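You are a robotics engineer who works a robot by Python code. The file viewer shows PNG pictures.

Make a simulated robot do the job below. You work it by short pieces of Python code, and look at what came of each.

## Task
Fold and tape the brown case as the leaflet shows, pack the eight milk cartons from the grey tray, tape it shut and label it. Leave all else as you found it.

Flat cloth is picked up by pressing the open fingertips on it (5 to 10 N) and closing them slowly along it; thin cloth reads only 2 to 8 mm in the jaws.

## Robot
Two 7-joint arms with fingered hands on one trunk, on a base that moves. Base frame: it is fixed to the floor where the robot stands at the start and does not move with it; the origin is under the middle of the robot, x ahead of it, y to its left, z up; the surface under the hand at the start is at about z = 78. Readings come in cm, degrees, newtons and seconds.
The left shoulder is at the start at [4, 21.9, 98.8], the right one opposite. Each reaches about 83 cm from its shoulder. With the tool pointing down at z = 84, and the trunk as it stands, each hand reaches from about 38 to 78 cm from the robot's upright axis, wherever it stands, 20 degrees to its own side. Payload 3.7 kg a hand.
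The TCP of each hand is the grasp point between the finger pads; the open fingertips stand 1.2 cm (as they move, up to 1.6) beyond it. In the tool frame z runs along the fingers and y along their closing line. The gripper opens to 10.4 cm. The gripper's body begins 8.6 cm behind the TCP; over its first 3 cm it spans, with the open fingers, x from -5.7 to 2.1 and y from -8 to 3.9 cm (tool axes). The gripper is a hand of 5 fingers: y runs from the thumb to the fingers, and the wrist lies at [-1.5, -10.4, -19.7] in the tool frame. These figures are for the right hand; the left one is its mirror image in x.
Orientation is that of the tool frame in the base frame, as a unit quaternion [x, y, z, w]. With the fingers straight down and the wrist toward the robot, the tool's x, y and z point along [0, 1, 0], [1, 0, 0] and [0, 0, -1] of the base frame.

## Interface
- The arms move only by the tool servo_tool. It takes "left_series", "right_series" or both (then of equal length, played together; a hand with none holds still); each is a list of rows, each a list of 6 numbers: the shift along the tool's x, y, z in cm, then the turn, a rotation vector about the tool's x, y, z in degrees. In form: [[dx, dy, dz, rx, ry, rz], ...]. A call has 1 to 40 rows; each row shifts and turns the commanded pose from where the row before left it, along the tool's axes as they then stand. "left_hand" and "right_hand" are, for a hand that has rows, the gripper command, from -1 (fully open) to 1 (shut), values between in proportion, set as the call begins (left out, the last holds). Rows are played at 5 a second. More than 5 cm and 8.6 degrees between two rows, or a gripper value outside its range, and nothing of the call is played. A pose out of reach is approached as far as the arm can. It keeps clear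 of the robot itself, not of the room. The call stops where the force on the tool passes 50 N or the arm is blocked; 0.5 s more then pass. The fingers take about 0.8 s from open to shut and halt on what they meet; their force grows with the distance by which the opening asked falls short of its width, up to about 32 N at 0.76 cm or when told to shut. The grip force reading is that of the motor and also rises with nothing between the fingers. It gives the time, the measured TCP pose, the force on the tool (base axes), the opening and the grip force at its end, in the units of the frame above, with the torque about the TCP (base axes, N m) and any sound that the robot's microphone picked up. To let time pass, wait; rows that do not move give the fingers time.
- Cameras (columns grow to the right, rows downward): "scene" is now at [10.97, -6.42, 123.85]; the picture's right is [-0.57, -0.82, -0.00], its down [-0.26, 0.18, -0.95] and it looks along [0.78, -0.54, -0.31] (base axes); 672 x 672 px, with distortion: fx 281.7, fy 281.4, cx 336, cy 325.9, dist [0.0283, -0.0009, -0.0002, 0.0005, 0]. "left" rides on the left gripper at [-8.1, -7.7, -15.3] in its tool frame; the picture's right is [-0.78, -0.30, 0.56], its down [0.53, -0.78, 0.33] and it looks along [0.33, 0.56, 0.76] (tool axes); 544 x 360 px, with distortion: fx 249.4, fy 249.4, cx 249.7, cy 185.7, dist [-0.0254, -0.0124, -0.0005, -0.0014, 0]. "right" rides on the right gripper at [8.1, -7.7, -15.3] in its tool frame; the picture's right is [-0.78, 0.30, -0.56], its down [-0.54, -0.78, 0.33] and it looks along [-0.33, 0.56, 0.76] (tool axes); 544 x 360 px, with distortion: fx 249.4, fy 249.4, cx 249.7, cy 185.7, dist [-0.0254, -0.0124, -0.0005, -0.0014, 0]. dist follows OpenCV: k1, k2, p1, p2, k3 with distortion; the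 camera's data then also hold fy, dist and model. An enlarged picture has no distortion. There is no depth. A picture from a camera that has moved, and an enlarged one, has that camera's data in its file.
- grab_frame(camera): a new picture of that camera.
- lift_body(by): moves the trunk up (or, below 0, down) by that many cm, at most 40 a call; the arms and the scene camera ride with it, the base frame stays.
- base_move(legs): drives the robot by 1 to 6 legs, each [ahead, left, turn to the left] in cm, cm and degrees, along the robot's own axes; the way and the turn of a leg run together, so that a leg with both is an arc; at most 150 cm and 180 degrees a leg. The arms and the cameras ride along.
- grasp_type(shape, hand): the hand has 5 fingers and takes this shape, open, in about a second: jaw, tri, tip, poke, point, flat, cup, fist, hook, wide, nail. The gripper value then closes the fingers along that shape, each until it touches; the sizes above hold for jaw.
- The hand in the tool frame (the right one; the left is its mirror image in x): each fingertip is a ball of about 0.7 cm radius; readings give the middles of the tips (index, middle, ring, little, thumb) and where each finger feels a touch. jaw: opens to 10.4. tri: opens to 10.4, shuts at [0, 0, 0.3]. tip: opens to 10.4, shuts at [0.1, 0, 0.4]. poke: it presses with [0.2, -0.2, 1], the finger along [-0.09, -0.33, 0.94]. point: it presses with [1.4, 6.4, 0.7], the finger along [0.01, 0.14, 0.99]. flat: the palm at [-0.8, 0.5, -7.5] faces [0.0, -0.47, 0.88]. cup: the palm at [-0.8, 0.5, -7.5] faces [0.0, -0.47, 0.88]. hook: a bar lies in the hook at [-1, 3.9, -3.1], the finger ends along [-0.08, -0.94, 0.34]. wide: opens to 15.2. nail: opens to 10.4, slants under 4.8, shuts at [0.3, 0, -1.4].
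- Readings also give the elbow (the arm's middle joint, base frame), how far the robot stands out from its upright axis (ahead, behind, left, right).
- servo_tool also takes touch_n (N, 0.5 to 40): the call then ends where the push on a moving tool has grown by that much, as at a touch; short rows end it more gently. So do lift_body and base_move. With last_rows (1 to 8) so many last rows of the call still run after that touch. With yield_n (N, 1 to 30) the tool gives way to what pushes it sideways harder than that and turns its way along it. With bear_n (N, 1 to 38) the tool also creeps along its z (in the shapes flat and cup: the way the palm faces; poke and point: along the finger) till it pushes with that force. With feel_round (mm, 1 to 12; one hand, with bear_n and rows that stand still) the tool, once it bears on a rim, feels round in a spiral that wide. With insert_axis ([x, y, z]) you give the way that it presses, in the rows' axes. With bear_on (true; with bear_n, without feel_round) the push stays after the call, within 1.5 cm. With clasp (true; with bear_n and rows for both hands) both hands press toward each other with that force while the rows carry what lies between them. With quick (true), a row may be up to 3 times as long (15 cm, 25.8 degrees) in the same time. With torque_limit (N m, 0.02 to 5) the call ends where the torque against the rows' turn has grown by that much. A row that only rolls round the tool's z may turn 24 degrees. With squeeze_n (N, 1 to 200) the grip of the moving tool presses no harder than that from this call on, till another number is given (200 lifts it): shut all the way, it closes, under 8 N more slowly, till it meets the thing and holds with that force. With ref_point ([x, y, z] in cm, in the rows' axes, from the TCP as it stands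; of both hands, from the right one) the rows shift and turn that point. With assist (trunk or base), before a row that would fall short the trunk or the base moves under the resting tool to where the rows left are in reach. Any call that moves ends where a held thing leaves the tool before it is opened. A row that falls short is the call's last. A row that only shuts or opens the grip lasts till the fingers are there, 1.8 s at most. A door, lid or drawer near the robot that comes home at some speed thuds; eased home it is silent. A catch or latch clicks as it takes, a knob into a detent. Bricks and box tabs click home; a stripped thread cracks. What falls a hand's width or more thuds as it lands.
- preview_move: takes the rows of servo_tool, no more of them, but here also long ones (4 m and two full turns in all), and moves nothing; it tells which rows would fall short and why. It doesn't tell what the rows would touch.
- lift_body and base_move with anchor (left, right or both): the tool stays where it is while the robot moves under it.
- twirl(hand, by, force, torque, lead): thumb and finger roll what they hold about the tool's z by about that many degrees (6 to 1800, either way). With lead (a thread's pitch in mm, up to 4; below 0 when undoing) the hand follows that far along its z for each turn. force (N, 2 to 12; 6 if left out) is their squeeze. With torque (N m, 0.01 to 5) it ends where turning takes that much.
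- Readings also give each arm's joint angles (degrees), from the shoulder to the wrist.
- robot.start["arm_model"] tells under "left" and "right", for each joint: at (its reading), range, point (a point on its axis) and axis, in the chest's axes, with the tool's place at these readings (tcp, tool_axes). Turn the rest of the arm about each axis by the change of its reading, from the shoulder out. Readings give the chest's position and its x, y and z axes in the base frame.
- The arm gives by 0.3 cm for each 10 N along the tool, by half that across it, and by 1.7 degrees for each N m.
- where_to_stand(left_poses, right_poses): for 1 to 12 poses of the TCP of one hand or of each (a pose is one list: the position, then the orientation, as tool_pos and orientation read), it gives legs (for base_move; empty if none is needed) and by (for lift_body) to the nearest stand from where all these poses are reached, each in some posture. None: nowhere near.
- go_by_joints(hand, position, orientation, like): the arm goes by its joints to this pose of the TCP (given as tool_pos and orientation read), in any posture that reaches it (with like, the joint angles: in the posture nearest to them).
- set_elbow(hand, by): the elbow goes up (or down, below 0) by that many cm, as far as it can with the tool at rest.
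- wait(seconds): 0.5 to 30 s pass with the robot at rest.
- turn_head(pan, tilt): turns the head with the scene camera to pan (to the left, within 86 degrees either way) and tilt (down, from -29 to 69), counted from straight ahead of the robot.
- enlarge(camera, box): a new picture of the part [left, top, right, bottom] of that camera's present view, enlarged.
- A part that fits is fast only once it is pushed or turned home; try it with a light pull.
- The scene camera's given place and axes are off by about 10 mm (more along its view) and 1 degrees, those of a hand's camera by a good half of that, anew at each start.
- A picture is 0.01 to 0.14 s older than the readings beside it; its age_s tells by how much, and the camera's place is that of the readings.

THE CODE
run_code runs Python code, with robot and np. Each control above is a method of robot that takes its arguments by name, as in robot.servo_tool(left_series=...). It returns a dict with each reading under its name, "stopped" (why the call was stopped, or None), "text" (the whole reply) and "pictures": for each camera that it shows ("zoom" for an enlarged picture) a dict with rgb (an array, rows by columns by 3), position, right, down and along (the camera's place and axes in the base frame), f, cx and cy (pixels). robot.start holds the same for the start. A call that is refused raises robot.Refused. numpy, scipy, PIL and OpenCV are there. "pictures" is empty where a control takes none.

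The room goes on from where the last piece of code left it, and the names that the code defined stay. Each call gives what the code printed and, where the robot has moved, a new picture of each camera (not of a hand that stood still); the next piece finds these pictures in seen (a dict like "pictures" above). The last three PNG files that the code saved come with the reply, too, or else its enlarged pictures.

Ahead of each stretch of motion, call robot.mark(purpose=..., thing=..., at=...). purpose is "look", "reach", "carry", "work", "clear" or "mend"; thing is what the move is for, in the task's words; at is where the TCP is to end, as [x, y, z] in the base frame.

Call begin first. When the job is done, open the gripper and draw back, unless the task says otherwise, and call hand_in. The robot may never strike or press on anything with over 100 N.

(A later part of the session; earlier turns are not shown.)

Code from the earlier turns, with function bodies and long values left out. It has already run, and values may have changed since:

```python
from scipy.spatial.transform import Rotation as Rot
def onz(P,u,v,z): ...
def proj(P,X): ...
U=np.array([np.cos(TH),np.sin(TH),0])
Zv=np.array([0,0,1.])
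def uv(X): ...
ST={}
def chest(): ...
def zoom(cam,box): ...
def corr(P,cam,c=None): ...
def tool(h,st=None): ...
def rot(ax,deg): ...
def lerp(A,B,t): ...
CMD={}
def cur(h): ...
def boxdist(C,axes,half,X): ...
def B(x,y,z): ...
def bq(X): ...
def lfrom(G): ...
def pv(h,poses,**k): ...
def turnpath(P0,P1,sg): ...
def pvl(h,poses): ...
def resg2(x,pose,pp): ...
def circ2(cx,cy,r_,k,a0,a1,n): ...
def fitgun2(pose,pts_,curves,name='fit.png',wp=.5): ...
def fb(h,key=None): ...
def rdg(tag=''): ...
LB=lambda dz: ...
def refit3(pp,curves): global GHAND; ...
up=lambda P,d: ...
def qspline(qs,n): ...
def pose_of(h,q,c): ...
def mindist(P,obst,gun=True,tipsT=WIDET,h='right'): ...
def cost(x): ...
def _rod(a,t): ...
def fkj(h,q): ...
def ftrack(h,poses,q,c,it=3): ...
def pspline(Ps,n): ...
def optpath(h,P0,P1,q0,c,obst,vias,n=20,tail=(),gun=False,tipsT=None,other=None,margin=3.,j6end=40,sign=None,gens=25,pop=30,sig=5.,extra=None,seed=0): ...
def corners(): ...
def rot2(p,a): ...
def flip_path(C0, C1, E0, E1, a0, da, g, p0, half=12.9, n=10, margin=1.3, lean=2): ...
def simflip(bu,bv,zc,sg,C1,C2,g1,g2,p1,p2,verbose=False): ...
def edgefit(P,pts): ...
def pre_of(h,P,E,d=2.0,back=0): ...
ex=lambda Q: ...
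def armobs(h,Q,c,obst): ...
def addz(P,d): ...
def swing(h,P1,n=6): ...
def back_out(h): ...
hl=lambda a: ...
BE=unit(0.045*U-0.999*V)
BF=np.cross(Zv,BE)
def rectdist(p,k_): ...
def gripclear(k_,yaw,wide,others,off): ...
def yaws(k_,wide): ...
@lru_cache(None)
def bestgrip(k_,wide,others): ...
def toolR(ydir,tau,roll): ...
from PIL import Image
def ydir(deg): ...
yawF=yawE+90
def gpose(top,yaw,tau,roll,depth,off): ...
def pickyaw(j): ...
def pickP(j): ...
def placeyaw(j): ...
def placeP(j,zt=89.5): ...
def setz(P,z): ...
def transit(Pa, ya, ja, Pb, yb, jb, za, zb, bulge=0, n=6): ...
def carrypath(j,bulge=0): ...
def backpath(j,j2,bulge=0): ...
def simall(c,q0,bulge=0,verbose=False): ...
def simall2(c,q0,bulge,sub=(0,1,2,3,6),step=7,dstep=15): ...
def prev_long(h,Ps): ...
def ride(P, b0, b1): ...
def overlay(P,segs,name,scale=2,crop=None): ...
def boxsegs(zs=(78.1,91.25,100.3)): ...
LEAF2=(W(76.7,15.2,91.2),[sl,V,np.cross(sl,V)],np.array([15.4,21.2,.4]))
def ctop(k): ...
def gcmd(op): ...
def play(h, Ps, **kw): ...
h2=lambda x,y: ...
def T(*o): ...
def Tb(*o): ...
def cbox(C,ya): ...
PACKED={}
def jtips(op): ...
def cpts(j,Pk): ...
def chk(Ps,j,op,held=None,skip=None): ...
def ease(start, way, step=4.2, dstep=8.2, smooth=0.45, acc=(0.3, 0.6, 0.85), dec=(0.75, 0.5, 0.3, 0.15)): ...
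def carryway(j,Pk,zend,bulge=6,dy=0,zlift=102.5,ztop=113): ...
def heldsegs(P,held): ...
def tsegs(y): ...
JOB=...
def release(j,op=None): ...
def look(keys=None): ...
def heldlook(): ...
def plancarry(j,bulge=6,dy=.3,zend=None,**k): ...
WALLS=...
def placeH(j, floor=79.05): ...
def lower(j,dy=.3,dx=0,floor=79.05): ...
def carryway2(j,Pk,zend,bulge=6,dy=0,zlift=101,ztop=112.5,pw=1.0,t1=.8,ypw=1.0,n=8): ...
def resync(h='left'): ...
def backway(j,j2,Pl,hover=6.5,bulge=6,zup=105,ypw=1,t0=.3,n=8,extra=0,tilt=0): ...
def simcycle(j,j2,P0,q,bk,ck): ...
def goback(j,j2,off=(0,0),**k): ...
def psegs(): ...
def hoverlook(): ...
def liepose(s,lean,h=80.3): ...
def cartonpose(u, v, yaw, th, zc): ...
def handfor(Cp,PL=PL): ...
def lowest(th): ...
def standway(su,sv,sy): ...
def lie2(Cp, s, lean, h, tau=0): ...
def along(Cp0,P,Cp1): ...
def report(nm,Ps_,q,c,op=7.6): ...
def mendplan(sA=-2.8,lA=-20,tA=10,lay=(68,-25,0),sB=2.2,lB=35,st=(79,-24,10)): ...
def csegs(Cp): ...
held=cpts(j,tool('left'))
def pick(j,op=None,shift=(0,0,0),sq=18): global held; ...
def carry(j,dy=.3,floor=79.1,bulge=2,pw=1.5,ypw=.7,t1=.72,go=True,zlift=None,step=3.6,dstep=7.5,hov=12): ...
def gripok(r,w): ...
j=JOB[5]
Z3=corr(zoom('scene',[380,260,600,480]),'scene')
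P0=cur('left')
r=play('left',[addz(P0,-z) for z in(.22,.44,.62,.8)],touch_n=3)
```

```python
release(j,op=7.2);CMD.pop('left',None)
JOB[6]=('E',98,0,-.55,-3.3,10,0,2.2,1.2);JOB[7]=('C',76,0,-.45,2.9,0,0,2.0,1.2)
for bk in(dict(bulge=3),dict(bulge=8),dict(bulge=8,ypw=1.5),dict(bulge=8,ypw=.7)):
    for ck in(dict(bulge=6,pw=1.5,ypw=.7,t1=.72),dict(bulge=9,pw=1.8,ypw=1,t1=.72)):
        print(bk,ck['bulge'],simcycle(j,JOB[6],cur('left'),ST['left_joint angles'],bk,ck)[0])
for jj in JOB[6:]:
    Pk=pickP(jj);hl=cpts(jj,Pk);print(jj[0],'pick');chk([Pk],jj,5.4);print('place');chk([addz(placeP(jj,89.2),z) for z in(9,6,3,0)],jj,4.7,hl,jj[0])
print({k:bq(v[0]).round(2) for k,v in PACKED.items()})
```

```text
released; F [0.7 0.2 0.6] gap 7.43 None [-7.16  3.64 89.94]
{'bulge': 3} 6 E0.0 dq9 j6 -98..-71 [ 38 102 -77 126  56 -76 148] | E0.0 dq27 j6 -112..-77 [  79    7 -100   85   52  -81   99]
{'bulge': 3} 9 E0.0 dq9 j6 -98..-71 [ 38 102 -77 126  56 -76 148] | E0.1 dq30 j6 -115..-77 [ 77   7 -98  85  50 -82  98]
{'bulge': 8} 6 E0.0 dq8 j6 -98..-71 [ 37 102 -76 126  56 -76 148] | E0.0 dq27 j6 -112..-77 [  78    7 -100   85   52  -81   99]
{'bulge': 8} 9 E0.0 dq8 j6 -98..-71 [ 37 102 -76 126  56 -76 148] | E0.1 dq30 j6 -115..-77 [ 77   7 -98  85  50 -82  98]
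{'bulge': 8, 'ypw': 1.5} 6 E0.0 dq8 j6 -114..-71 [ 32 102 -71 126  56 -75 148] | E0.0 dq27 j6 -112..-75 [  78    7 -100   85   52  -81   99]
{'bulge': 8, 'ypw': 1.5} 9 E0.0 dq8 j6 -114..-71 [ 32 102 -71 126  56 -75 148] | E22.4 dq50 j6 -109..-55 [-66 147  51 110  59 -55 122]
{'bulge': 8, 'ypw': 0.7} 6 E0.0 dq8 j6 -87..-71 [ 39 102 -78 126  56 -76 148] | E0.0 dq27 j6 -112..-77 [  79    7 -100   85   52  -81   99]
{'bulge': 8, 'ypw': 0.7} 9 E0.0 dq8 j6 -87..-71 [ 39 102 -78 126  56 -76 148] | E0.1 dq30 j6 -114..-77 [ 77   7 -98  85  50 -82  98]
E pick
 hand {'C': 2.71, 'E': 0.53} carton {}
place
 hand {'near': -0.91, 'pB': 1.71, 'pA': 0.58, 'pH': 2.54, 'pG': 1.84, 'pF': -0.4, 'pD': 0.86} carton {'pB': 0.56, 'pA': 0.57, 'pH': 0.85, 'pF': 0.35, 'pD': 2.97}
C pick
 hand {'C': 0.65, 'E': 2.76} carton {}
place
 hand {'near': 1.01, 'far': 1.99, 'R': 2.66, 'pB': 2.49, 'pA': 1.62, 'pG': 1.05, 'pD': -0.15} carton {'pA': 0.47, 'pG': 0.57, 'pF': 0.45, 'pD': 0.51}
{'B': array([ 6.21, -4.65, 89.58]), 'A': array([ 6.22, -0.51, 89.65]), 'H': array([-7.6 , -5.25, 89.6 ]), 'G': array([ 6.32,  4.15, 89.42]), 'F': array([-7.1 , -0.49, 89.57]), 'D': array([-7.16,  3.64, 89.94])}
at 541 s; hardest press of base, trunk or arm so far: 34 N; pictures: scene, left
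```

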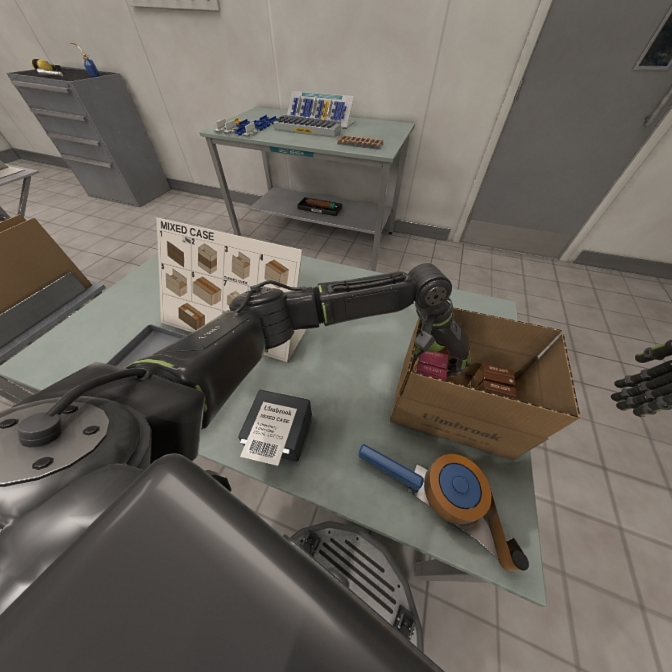

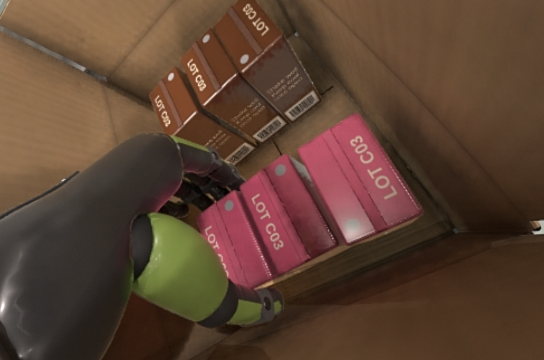

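```python
JOB[6]=('E',98,0,-.5,-3.0,13,0,1.8,1.7);JOB[7]=('C',76,0,-.45,3.3,0,0,1.9,1.7)
for jj in JOB[6:]:
    Pk=pickP(jj);hl=cpts(jj,Pk);print(jj[0],'pick');chk([Pk],jj,5.4);print('place');chk([addz(placeP(jj,89.3),z) for z in(9,6,3,0)],jj,4.7,hl,jj[0])
r=goback(j,JOB[6],off=(-.15,-.15),bulge=5);j=JOB[6]
```

```text
E pick
 hand {'C': 2.22, 'E': 0.47} carton {}
place
 hand {'near': 0.27, 'pB': 1.16, 'pA': 0.24, 'pG': 1.3, 'pF': 0.15, 'pD': 0.81} carton {'pB': 0.51, 'pA': 0.52, 'pH': 0.9, 'pF': 0.4, 'pD': 2.68}
C pick
 hand {'C': 0.65} carton {}
place
 hand {'near': 1.46, 'far': 1.58, 'R': 2.42, 'pB': 2.68, 'pA': 1.12, 'pG': 0.64, 'pD': 0.48} carton {'pA': 0.47, 'pG': 0.57, 'pF': 0.45, 'pD': 0.51}
30 rows
 hand {'far': 1.12, 'L': 0.71} carton {}
mine 0.0 [ 44. 110. -70. 129.  68. -79. 138.] | every row is in reach
stopped: None t 548.4
left uv [54.01  8.86 93.45] F [-0.27  0.1   0.2 ] T [-0.01  0.03 -0.01] gap 7.42 grip 0.0 q [44.2, 110.1, -69.4, 128.2, 69.3, -79.7, 136.9]
  | left joints allow a turn about the tool's z of: [360.0, -50.0]
  | hardest press of base, trunk or arm so far: 34 N
[-0.01  0.1  -0.2 ]
at 548 s; hardest press of base, trunk or arm so far: 34 N; pictures: scene, left
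```

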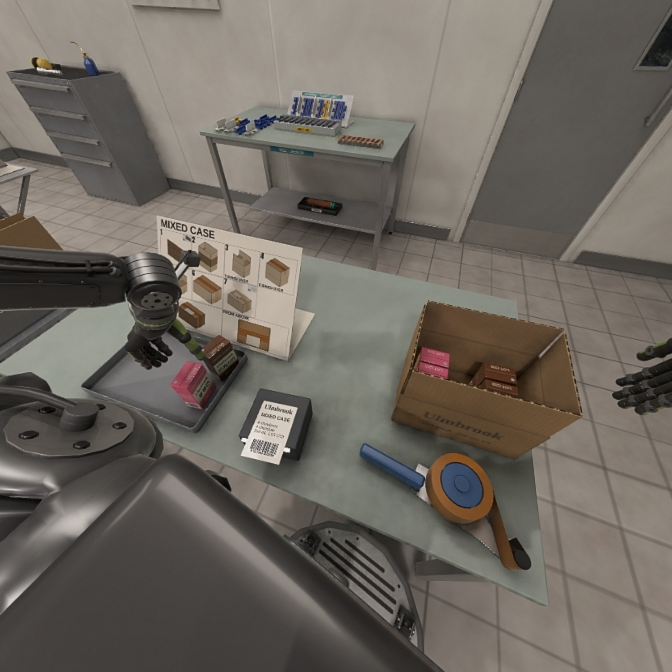

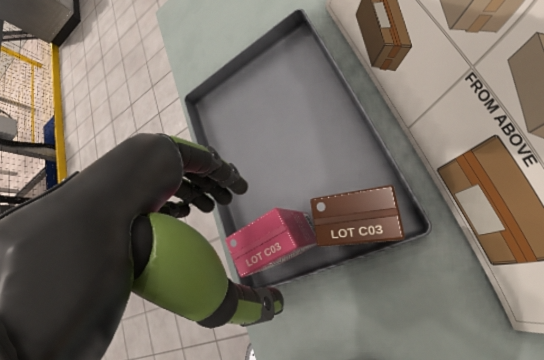

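```python
print(resync());Z,Z3=look()
Q,E=ftrack('left',[lerp(cur('left'),pickP(j),f) for f in(.3,.6,1)],ST['left_joint angles'],chest());qp=Q[-1];print(qp.round());Pk=pickP(j);hl=cpts(j,Pk)
for bulge in(4,8,11):
  for pw,t1 in((1.5,.72),(2.2,.66)):
    for ypw in(.45,.7):
        Ps=ease(Pk,carryway2(j,Pk,99.3,bulge,0,100.5,111.3,pw,t1,ypw),step=3.6,dstep=7.5);Q,E=ftrack('left',Ps,qp,chest())
        print(bulge,pw,ypw,len(Ps),E.max().round(1),'dq',np.abs(np.diff(Q,axis=0)).max().round(),'j6',Q[:,5].min().round(),Q[:,5].max().round(),'j4',Q[:,3].max().round(),Q[-1].round(),'leaf',round(min(boxdist(*LEAF2,P[0]+hl@P[1].T).min() for P in Ps),1),'L',round(min(boxdist(*WALLS[2],P[0]+hl@P[1].T).min() for P in Ps),1))
```

```text
(array([ 0.1 , -0.07,  0.11]), np.float64(0.22))
[ 40. 103. -77. 125.  60. -73. 144.]
4 1.5 0.45 30 0.0 dq 19.0 j6 -115.0 -74.0 j4 137.0 [ 84.   7. -83.  86.  59. -96.  89.] leaf 11.8 L 2.2
4 1.5 0.7 29 0.0 dq 35.0 j6 -114.0 -74.0 j4 136.0 [ 87.   7. -87.  86.  62. -93.  91.] leaf 11.8 L 2.3
4 2.2 0.45 30 0.0 dq 19.0 j6 -114.0 -74.0 j4 137.0 [ 85.   7. -84.  86.  60. -95.  90.] leaf 11.3 L 2.4
4 2.2 0.7 29 0.0 dq 33.0 j6 -114.0 -74.0 j4 136.0 [ 87.   7. -87.  86.  63. -93.  91.] leaf 11.3 L 2.4
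8 1.5 0.45 31 0.0 dq 16.0 j6 -114.0 -74.0 j4 133.0 [ 81.   7. -80.  86.  56. -98.  88.] leaf 9.0 L 2.2
8 1.5 0.7 29 0.0 dq 21.0 j6 -114.0 -74.0 j4 132.0 [ 84.   7. -84.  86.  60. -95.  90.] leaf 9.0 L 2.2
8 2.2 0.45 31 0.0 dq 12.0 j6 -114.0 -74.0 j4 133.0 [ 82.   7. -81.  86.  57. -98.  88.] leaf 8.6 L 2.3
8 2.2 0.7 29 0.0 dq 20.0 j6 -115.0 -74.0 j4 132.0 [ 85.   7. -84.  86.  60. -95.  90.] leaf 8.5 L 2.3
11 1.5 0.45 31 0.0 dq 9.0 j6 -114.0 -74.0 j4 132.0 [  79.    6.  -77.   86.   53. -100.   86.] leaf 7.0 L 2.1
11 1.5 0.7 29 0.0 dq 16.0 j6 -114.0 -74.0 j4 131.0 [ 82.   7. -81.  86.  57. -97.  88.] leaf 6.9 L 2.2
11 2.2 0.45 31 0.0 dq 10.0 j6 -114.0 -74.0 j4 132.0 [  79.    6.  -78.   86.   54. -100.   87.] leaf 6.6 L 2.3
11 2.2 0.7 29 0.0 dq 15.0 j6 -114.0 -74.0 j4 131.0 [ 83.   7. -82.  86.  58. -97.  89.] leaf 6.4 L 2.3
at 548 s; hardest press of base, trunk or arm so far: 34 N; pictures: a.png, b.png
```

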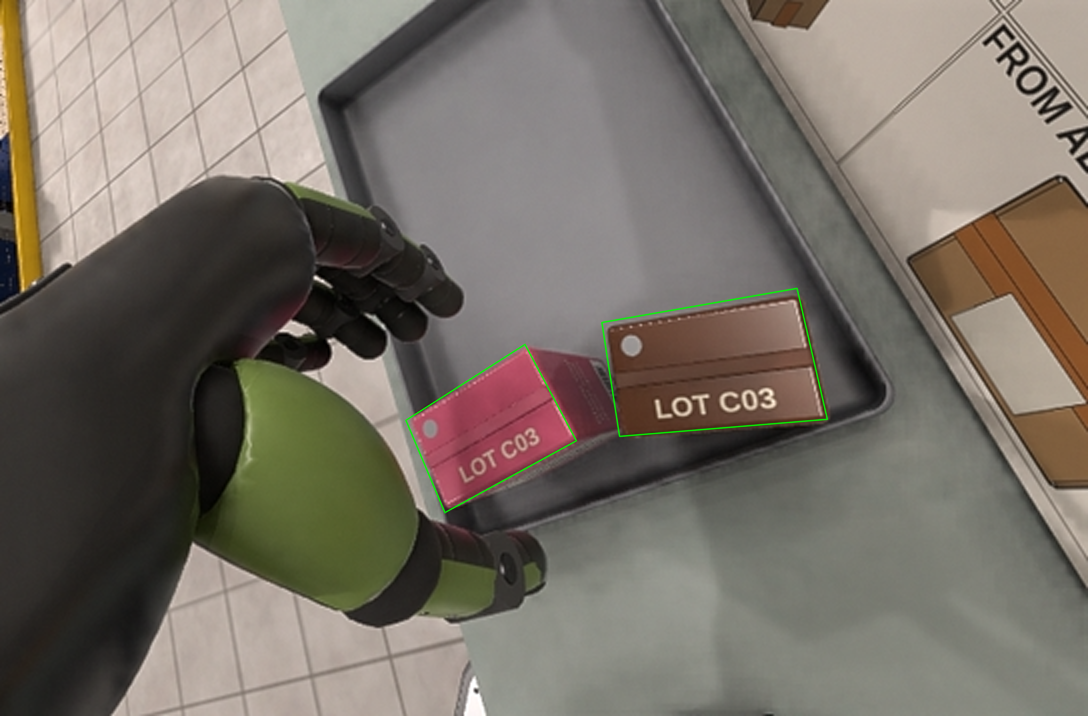

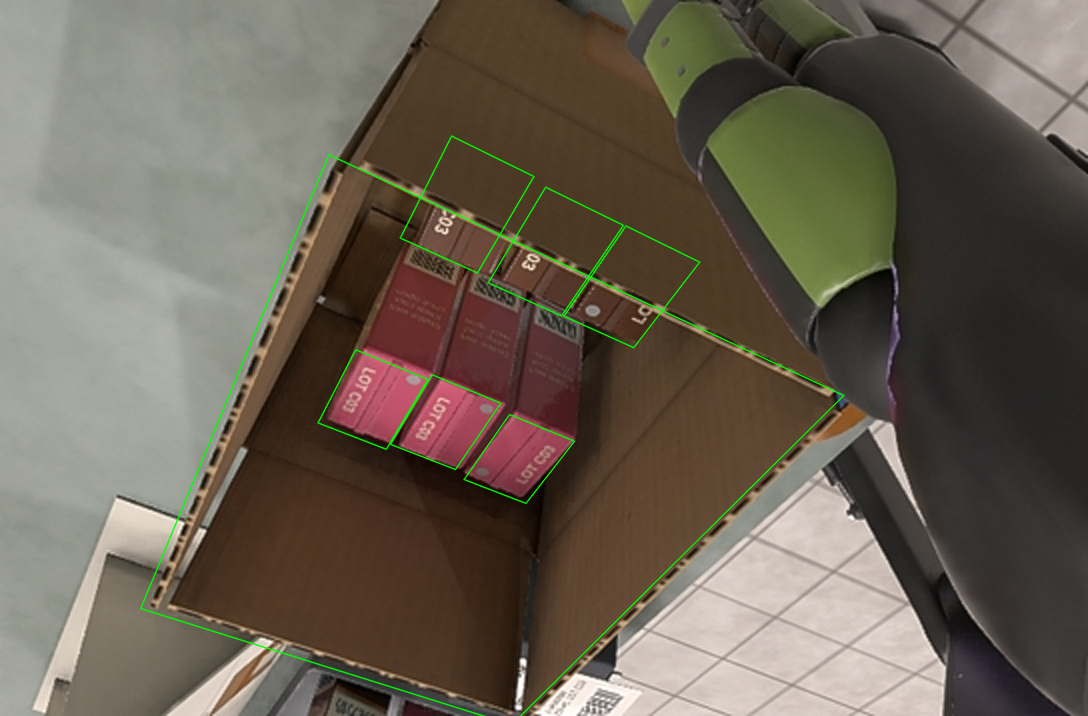

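```python
TILT=0
def carryway2(j,Pk,zend,bulge=6,dy=0,zlift=101,ztop=112.5,pw=1.0,t1=.8,ypw=1.0,n=8):
    b=placeP(j);b=(b[0]+BF*dy,b[1]);ya,yb=pickyaw(j),placeyaw(j);tr=[]
    for t in np.linspace(0,1,n+1):
        p=Pk[0]*(1-t)+b[0]*t+U*bulge*4*t*(1-t);s=min(1,t/t1)**pw;z=zlift+(ztop-zlift)*(s*s*(3-2*s));ty=t**ypw
        tr.append((np.r_[p[:2],z],toolR(ydir(ya*(1-ty)+yb*ty),j[5]+TILT*np.sin(np.pi*min(1,t/.95)),j[6])))
    tr[0]=setz(Pk,zlift)
    return [setz(Pk,(Pk[0][2]+zlift)/2)]+tr+[setz(b,(ztop+zend)/2),setz(b,zend)]
r=pick(j,op=5.6);Z=heldlook()
for TILT in(0,-12,-20): carry(j,dy=0,floor=78.8,bulge=8,pw=2,ypw=.55,t1=.68,go=False)
```

```text
hand {'C': 2.25, 'E': 0.57} carton {}
down: off [-0.   -0.06 -0.11] F [ 0.2  0.3 -0.3] gap 5.57 None
stopped: None t 551.6
left uv [53.8   8.73 86.98] F [-0.07  0.63 -0.1 ] T [0.07 0.03 0.03] gap 3.36 grip 18.1 q [39.2, 103.1, -76.1, 124.5, 59.6, -73.6, 144.3]
  | left_mean force: [0.01, 0.63, 0.36]
  | left_touch: [[-0.61, 2.12, 0.58], [1.13, 1.95, 0.54], [2.62, 1.88, 0.12], -, [-0.14, -2.15, 0.2]]
  | right_mean force: [0.01, -0.19, -0.2]
  | left joints allow a turn about the tool's z of: [360.0, -50.0]
  | hardest press of base, trunk or arm so far: 34 N
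[[-0.58, 2.46, 0.4], [1.14, 2.56, 0.45], [2.78, 2.3, 0.03], [4.31, 2.19, -1.21], [-0.03, -2.64, 0.28]]
 hand {'near': 2.56, 'C': 2.11} carton {'L': 2.79, 'C': 1.33, 'pB': 1.25, 'pA': 1.18, 'pH': 1.65, 'pF': 1.37, 'pD': 2.9}
30 rows; leaflet 8.8 mine 0.0 dq 18.0 j6 -114.0 -74.0 j4 133.0 [ 83.   7. -82.  86.  58. -97.  89.] | every row is in reach
NOT MOVED
 hand {'near': 2.56, 'C': 2.11} carton {'L': 2.71, 'C': 1.33, 'pB': 1.25, 'pA': 1.18, 'pH': 1.65, 'pF': 1.37, 'pD': 2.9}
30 rows; leaflet 7.9 mine 0.0 dq 34.0 j6 -114.0 -74.0 j4 136.0 [ 85.   7. -84.  86.  60. -95.  90.] | every row is in reach
NOT MOVED
 hand {'near': 2.56, 'C': 2.11} carton {'L': 2.8, 'C': 1.33, 'pB': 1.25, 'pA': 1.18, 'pH': 1.65, 'pF': 1.37, 'pD': 2.9}
30 rows; leaflet 7.3 mine 0.0 dq 30.0 j6 -112.0 -74.0 j4 138.0 [ 90.   7. -92.  86.  66. -90.  93.] | every row is in reach
NOT MOVED
at 552 s; hardest press of base, trunk or arm so far: 34 N; pictures: scene, left, a.png
```

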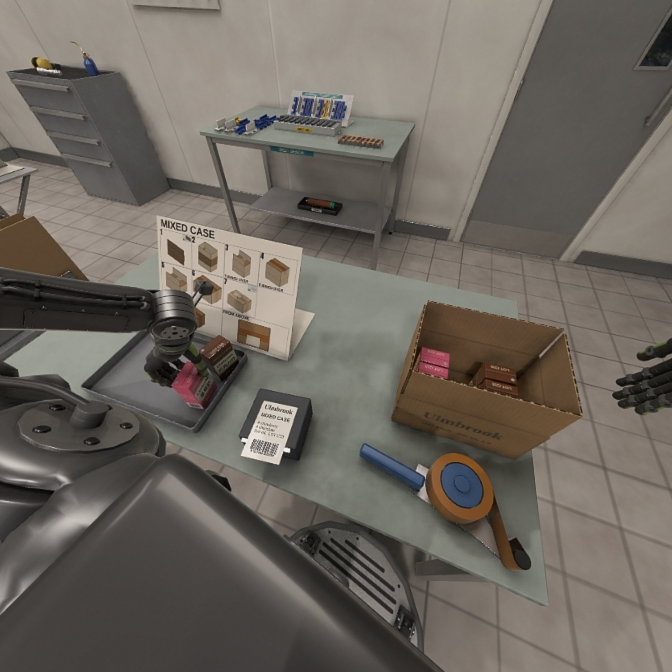

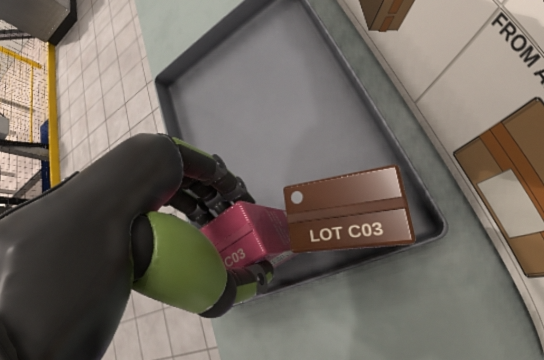

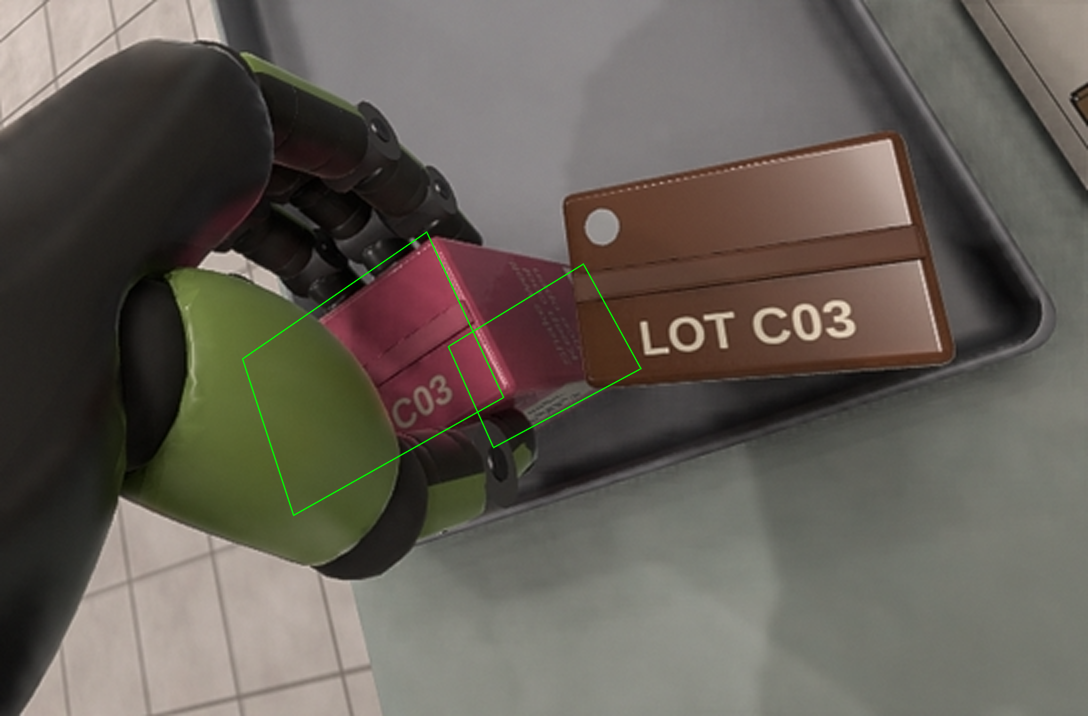

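```python
TILT=0
r=carry(j,dy=0,floor=78.8,bulge=10,pw=2,ypw=.45,t1=.68,hov=12.5)
```

```text
hand {'near': 2.57, 'C': 2.11} carton {'L': 2.79, 'C': 1.33, 'pB': 1.74, 'pA': 1.67, 'pH': 2.05, 'pF': 1.83}
31 rows; leaflet 7.5 mine 0.0 dq 11.0 j6 -115.0 -74.0 j4 132.0 [  80.    6.  -78.   86.   55. -100.   87.] | every row is in reach
hover None [ 1.35 -2.99 99.69] F [0.4, 0.5, -1.5] gap 3.42 [90.1, 7.8, -90.2, 86.7, 65.9, -91.0, 92.3] [[-0.76, 2.06, 0.48], [1.17, 1.94, 0.4], [2.77, 1.82, 0.09], None, [0.02, -2.08, 0.22]]
at 559 s; hardest press of base, trunk or arm so far: 34 N; pictures: scene, left
```

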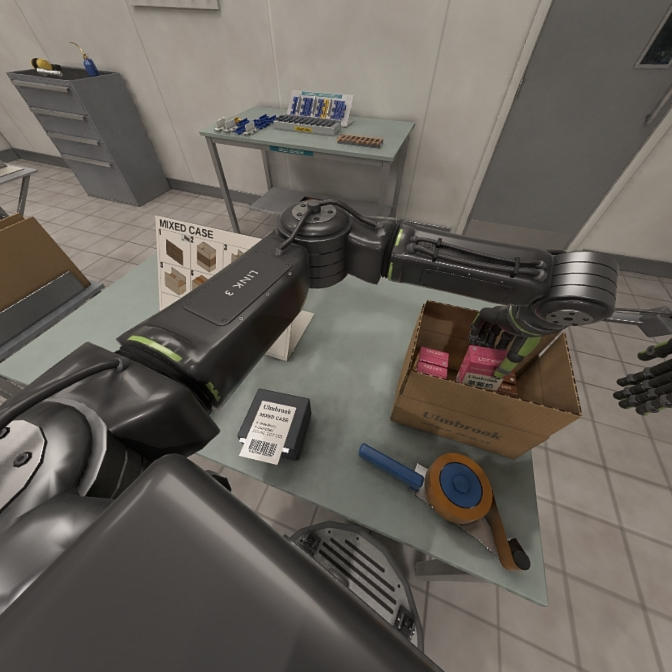

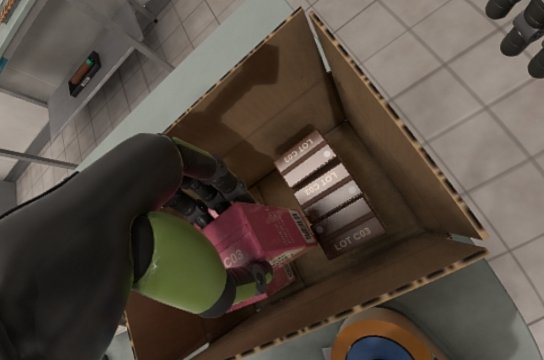

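```python
Z,Z3=hoverlook()
Z2=corr(zoom('scene',[400,280,560,440]),'scene');overlay(Z2,heldsegs(tool('left'),held)+psegs(),'c.png',2)
```

```text
(array([-0.  ,  0.04,  0.11]), np.float64(0.21)) [ 1.31 -2.99 99.8 ]
at 559 s; hardest press of base, trunk or arm so far: 34 N; pictures: a.png, b.png, c.png
```

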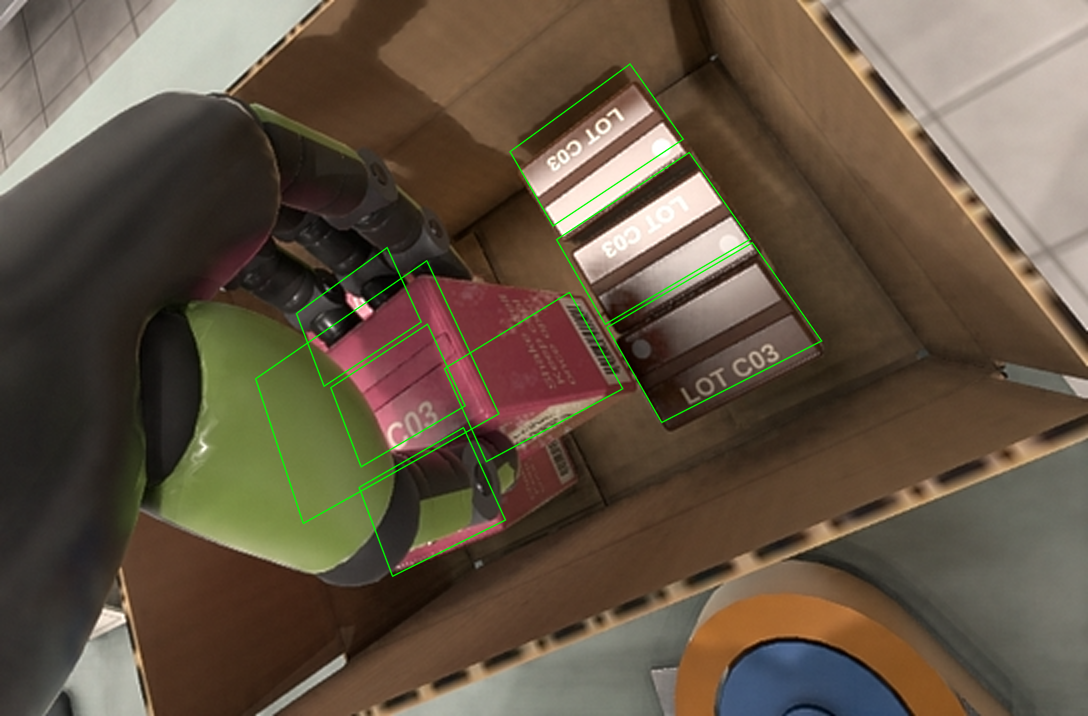

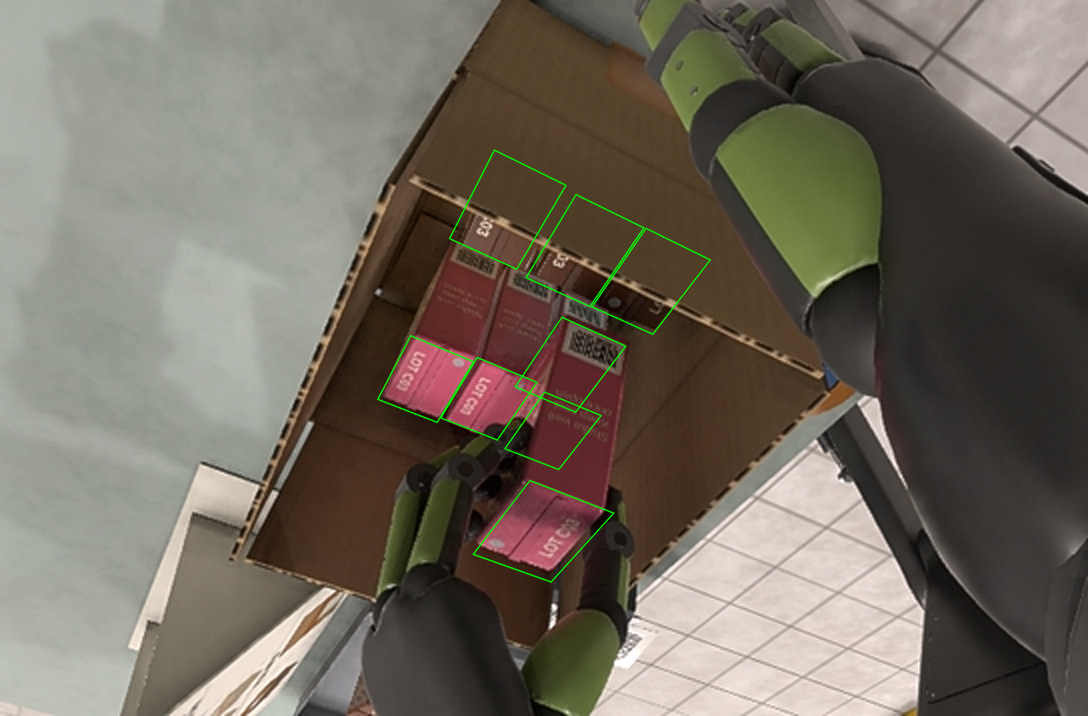

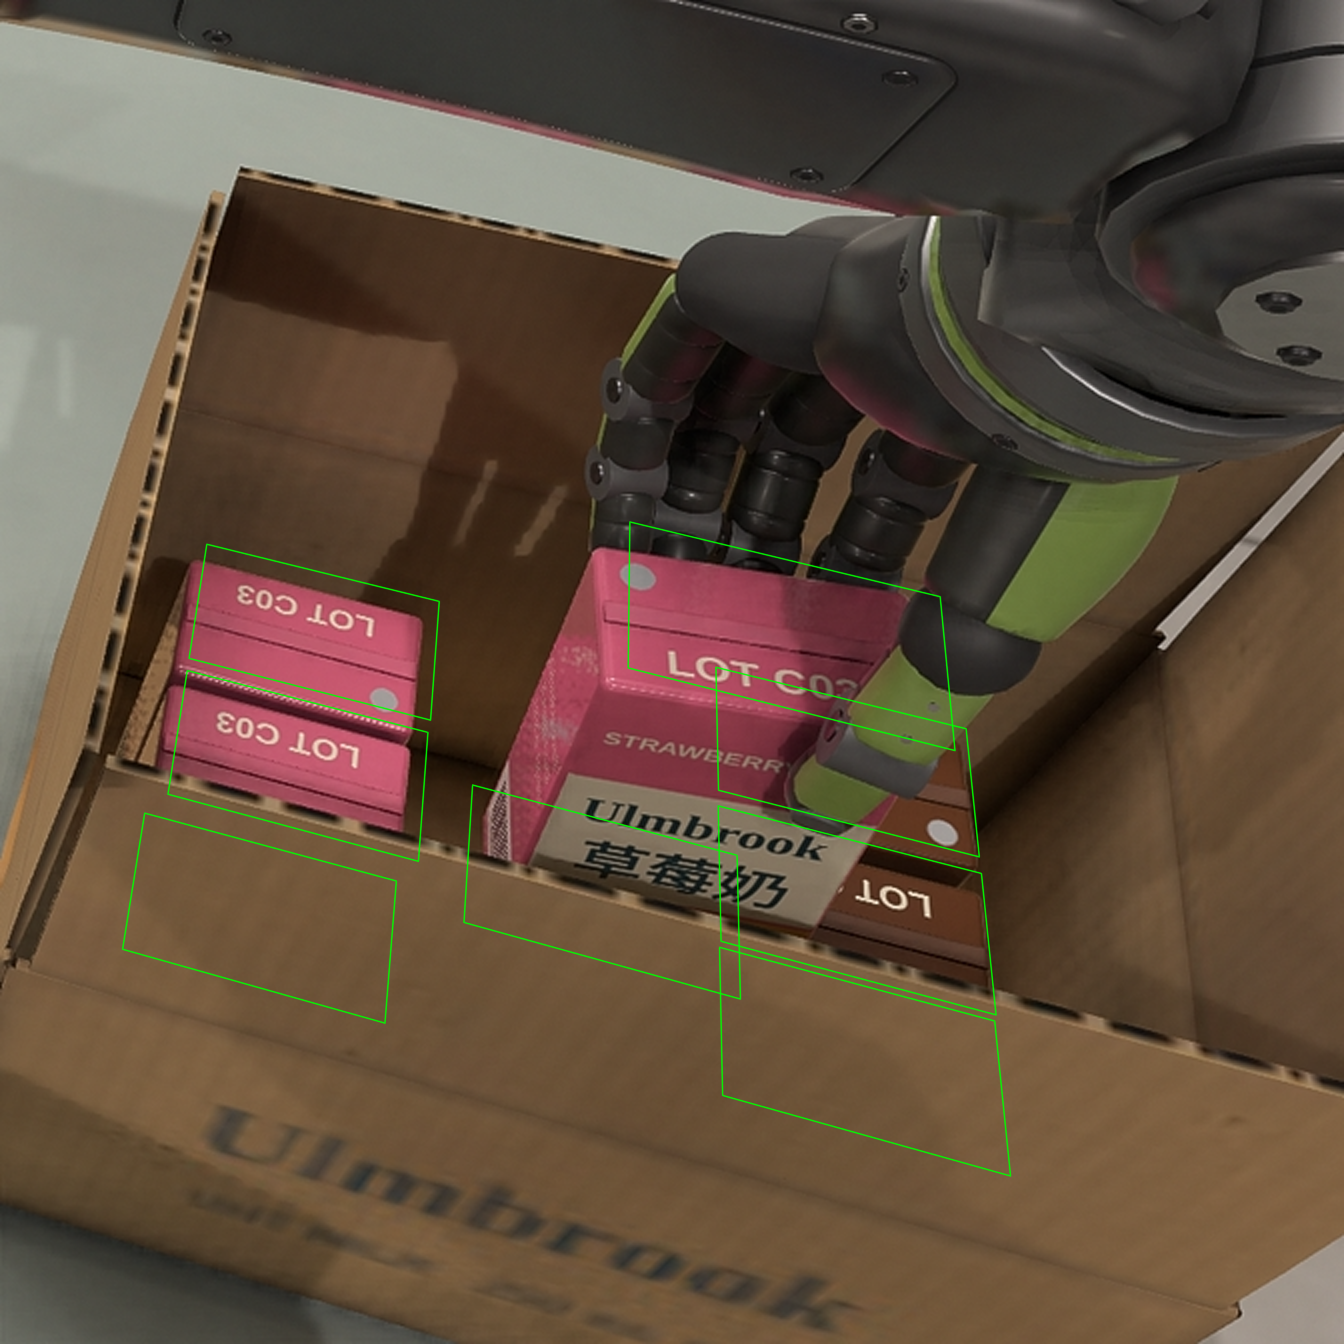

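```python
from scipy.optimize import least_squares
def fitcarton(obs,C_init):
    def pose(x): return C_init+x[:3],Rot.from_rotvec(np.radians(x[3:])).as_matrix()@np.array([BE,BF,Zv]).T
    def fn(x):
        C,R=pose(x);out=[]
        for P,(a,b_,c_),px in obs: out+=list((proj(P,C+R@np.array([3.03*a,1.9*b_,5.2*c_]))[0]-np.array(h2(*px)))*np.linalg.norm(C-np.array(P['position']))/P['f'])
        return np.r_[out,x[3:]*.002]
    so=least_squares(fn,np.zeros(6));C,R=pose(so.x);print('centre',bq(C).round(2),'rot about BE,BF,Z',np.array([so.x[3:]@BE,so.x[3:]@BF,so.x[5]]).round(1),'res',so.fun[:-3].round(2));return C,R
obs=[(Z2,(-1,1,1),(596,550)),(Z2,(-1,-1,1),(603,690)),(Z2,(1,1,1),(908,597)),(Z2,(-1,1,-1),(485,818)),
     (Z,(1,1,1),(415,277)),(Z,(1,-1,1),(478,405)),(Z,(1,1,-1),(574,293)),(Z,(1,-1,-1),(633,385)),
     (Z3,(1,1,1),(530,487)),(Z3,(-1,1,1),(478,545)),(Z3,(-1,-1,1),(548,572)),(Z3,(1,1,-1),(568,322)),(Z3,(1,-1,-1),(628,348))]
CE,RE=fitcarton(obs,B(-.5,-3,96.3))
for P,nm,pts in((Z2,'scene',[(192,562),(422,617),(408,741),(168,686),(986,912)]),(Z,'left',[(520,165),(566,240),(668,430),(640,80),(505,524)])):
    print(nm,[bq(onz(P,*h2(*p_),89.6)).round(2)[:2] for p_ in pts])
```

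```text
centre [-0.21 -3.21 96.24] rot about BE,BF,Z [-1.8 -4.3  2. ] res [ 0.05 -0.13  0.02 -0.2  -0.05 -0.04 -0.11 -0.01 -0.07 -0.06  0.1   0.34  0.13  0.09 -0.03  0.03 -0.25 -0.13  0.01  0.15  0.18  0.12  0.01 -0.33  0.11 -0.27]
scene [array([-10.52,   5.16]), array([-4.38,  5.23]), array([-4.48,  1.04]), array([-10.62,   0.82]), array([9.36, 0.39])]
left [array([3.36, 5.22]), array([3.45, 1.23]), array([ 3.19, -7.  ]), array([9.39, 5.18]), array([-4.58, -7.4 ])]
at 559 s; hardest press of base, trunk or arm so far: 34 N; pictures: none, as the robot has not moved
```

```python
def setheld(C,R):
    global held
    P=tool('left');g=np.array([[a,b_,c_] for a in(-1,0,1) for b_ in(-1,0,1) for c_ in np.linspace(-1,1,6)])*[2,3.1,5.25]
    held=(C+g@np.array([R[:,1],-R[:,0],R[:,2]])-P[0])@P[1]
setheld(CE,RE);Rfix=rot(Zv,-1.7)@rot(BF,4.1)@tool('left')[1]
_placeH0=placeH
def placeH(j,floor=79.05):
    R=RFIX if RFIX is not None else placeP(j)[1];g=held.reshape(3,3,6,3);c0=g[1,1,0]@R.T;cm=g[1,1,2]@R.T
    return (np.r_[(B(j[3],j[4],0)-cm)[:2],floor-c0[2]],R)
RFIX=Rfix;JOB[6]=('E',98,0,-.6,-3.1,13,0,1.8,1.7);j=JOB[6]
for k,xy in(('F',(-7.55,-1.0)),('D',(-7.45,3.25)),('H',(-7.65,-5.35)),('G',(6.35,3.4)),('A',(6.3,-.85)),('B',(6.25,-5.0))): PACKED[k]=(B(*xy,89.6),yawF)
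b=placeH(j,78.8);print(bq(b[0]));chk([addz(b,z) for z in(9,6,3,0)],j,4.7,held,j[0])
P0=cur('left');H=P0[0][2]-b[0][2]
r=play('left',[(lerp(P0,b,f)[0]*[1,1,0]+Zv*(b[0][2]+H-d),lerp(P0,b,f)[1]) for f,d in((.5,.2),(1,.6),(1,1.0))]);print(bq(tool('left')[0]))
r=lower(j,dy=0,floor=78.85)
Z3=corr(zoom('scene',[380,260,600,480]),'scene');Image.fromarray(Z3['rgb']).save('b.png')
```

```text
[ 1.17 -2.91 87.49]
 hand {'near': 0.38, 'R': 2.51, 'pB': 1.3, 'pA': 0.04, 'pG': 0.46, 'pF': 0.74, 'pD': 0.83} carton {'pB': 0.63, 'pA': 0.7, 'pH': 0.85, 'pG': 2.42, 'pF': 0.72, 'pD': 2.26}
[ 1.15 -2.84 98.75]
low None [ 1.07 -2.9  87.89] F [ 0.7 -0.1 -2.9]
touch stopped in row 6 (le [ 1.2  -2.96 87.26] want [ 1.17 -2.91 87.54] F [-0.4 -0.2 -0.3]
at 563 s; hardest press of base, trunk or arm so far: 34 N; pictures: scene, left, b.png
```

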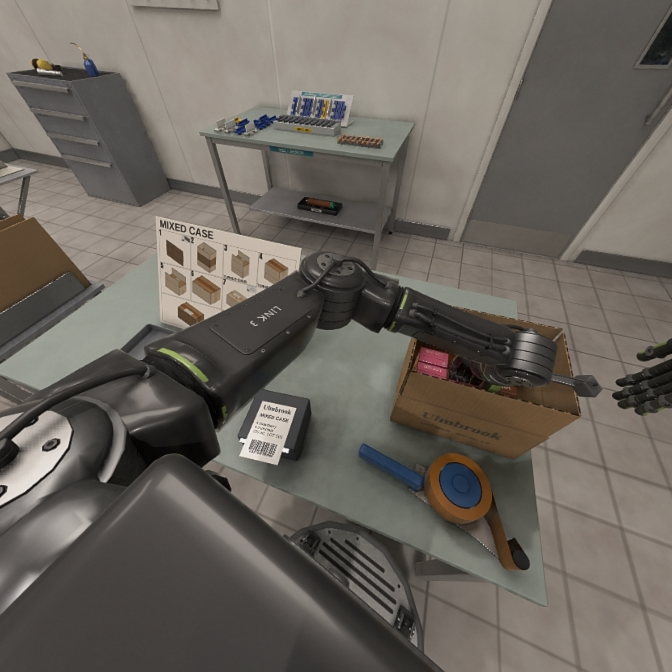

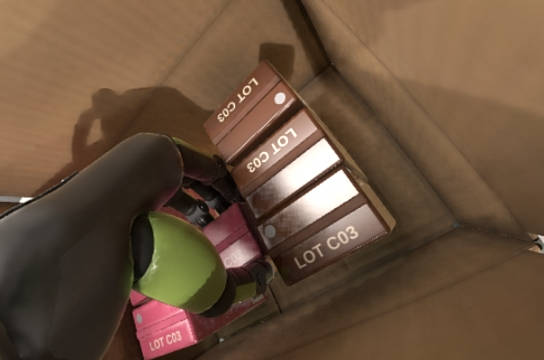

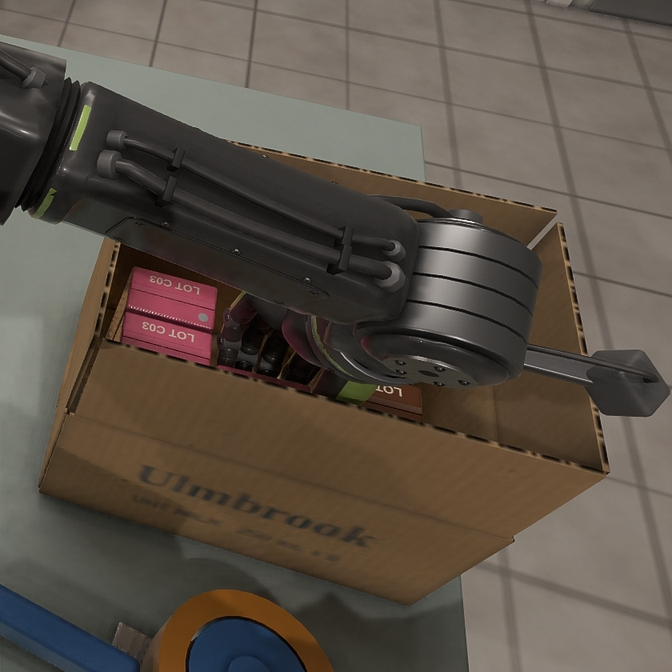

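```python
release(j,op=5.0);RFIX=None;CMD.pop('left',None)
JOB[7]=('C',76,0,-.55,3.2,0,0,2.1,1.4)
P0=cur('left');q=ST['left_joint angles']
for bk in(dict(bulge=5),dict(bulge=9),dict(bulge=9,zup=103.5,t0=.25)):
    print(bk,simcycle(j,JOB[7],P0,q,bk,dict(bulge=6,pw=2,ypw=.5,t1=.68))[0])
r=goback(j,JOB[7],bulge=8,zup=104.2,t0=.3);j=JOB[7]
```

```text
released; F [ 0.2 -0.   0.3] gap 5.02 None [-0.59 -2.98 89.07]
{'bulge': 5} E0.0 dq8 j6 -104..-84 [  75   89 -107  120   42  -85  131] | E0.0 dq7 j6 -103..-77 [  78    6 -100   77   42  -77   96]
{'bulge': 9} E0.0 dq7 j6 -101..-84 [  75   89 -107  120   42  -85  131] | E0.0 dq7 j6 -103..-77 [  78    6 -100   77   42  -77   96]
{'bulge': 9, 'zup': 103.5, 't0': 0.25} E0.0 dq7 j6 -100..-84 [  75   89 -107  120   42  -85  131] | E0.0 dq7 j6 -103..-77 [  78    6 -100   77   42  -77   96]
23 rows
 hand {'near': 2.16, 'L': 2.15} carton {}
mine 0.0 [  81.   94. -100.  125.   48.  -94.  123.] | every row is in reach
stopped: None t 570.0
left uv [62.6   7.55 93.13] F [-0.06  0.85  0.1 ] T [-0.01 -0.    0.03] gap 4.99 grip 0.2 q [74.0, 93.2, -93.1, 123.7, 48.2, -92.9, 122.8]
  | left joints allow a turn about the tool's z of: [80.0, -60.0]
  | hardest press of base, trunk or arm so far: 34 N
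[ 0.54  0.06 -0.22]
at 570 s; hardest press of base, trunk or arm so far: 34 N; pictures: scene, left
```

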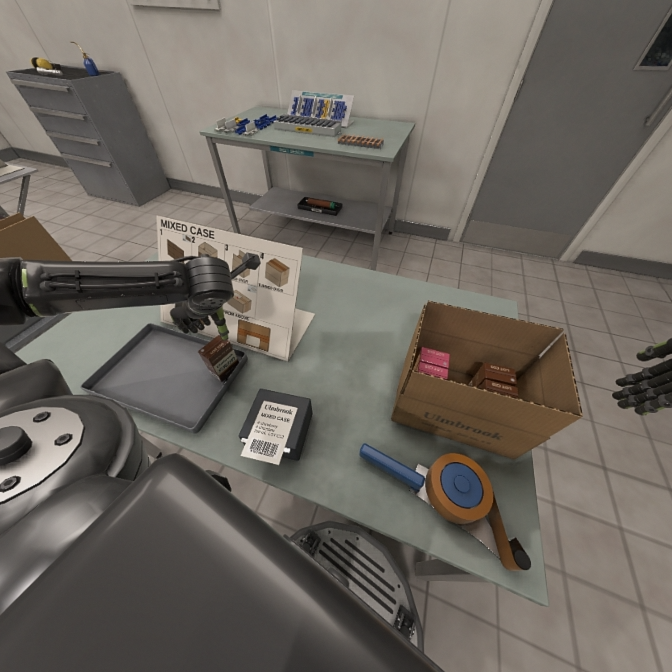

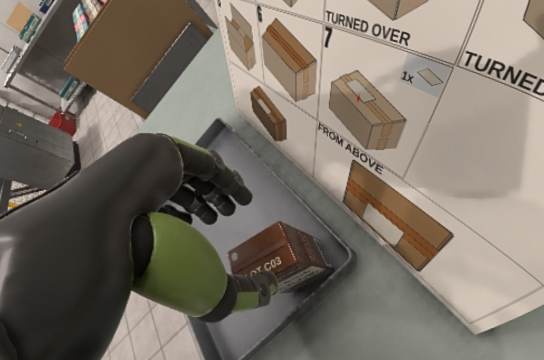

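```python
print(resync());Z,Z3=look()
```

```text
(array([0.  , 0.03, 0.03]), np.float64(0.17))
at 570 s; hardest press of base, trunk or arm so far: 34 N; pictures: a.png, b.png
```

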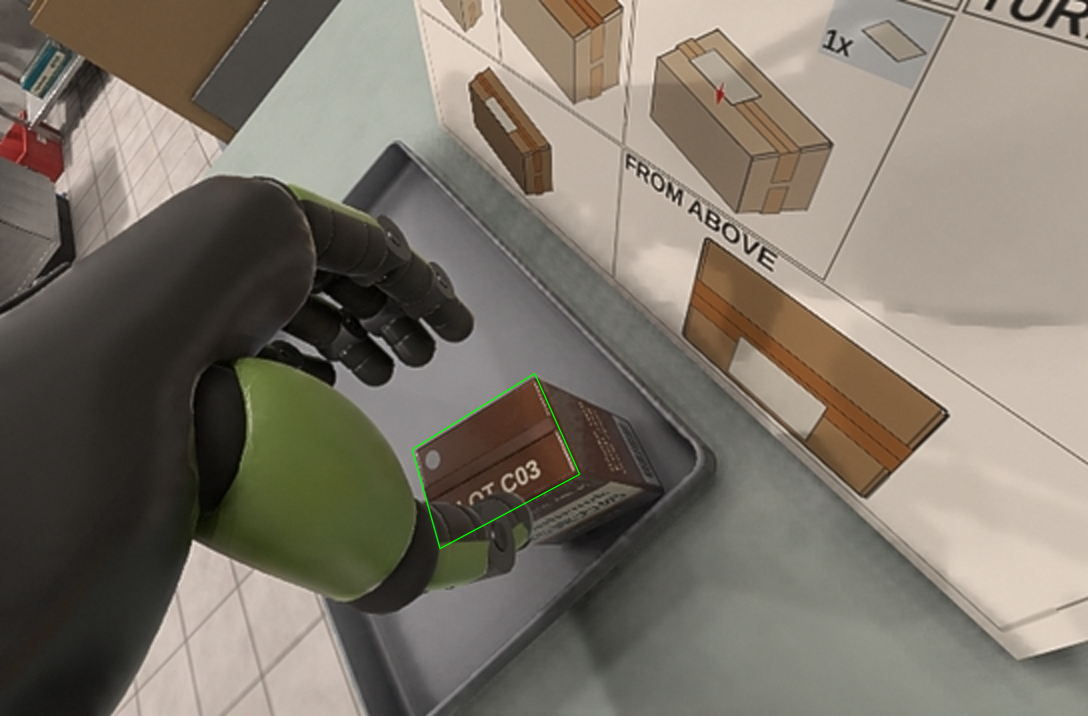

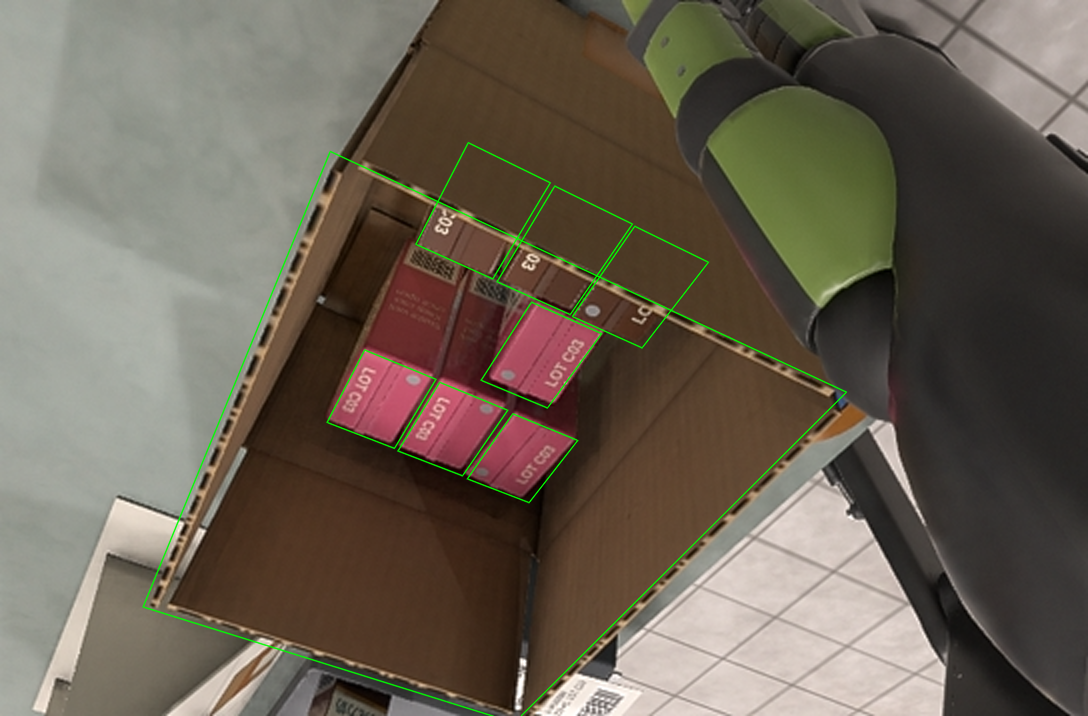

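```python
r=pick(j,op=5.6);Z=heldlook()
if gripok(r,4.1): r=carry(j,dy=0,floor=78.8,bulge=4,pw=1.6,ypw=.6,t1=.62,hov=12.5)
```

```text
hand {'C': 0.72} carton {}
down: off [ 0.01  0.09 -0.01] F [0.3 0.  0.2] gap 5.62 None
stopped: None t 573.2
left uv [62.06  7.56 86.82] F [ 0.28  0.35 -0.7 ] T [-0.02  0.01 -0.01] gap 3.18 grip 17.9 q [66.8, 88.8, -98.2, 120.0, 41.9, -86.2, 131.2]
  | left_mean force: [0.1, 0.35, -0.14]
  | left_touch: [[-0.71, 1.9, 0.45], [1.1, 1.92, 0.4], [2.8, 1.74, 0.08], [4.15, 1.64, -1.18], [-0.08, -2.15, 0.29]]
  | right_mean force: [0.05, -0.09, -0.03]
  | left joints allow a turn about the tool's z of: [90.0, -60.0]
  | hardest press of base, trunk or arm so far: 34 N
[[-0.63, 2.35, 0.35], [1.11, 2.38, 0.38], [2.73, 2.31, 0.06], [4.3, 2.15, -1.15], [-0.23, -2.58, 0.32]]
at 573 s; hardest press of base, trunk or arm so far: 34 N; pictures: scene, left, a.png
```

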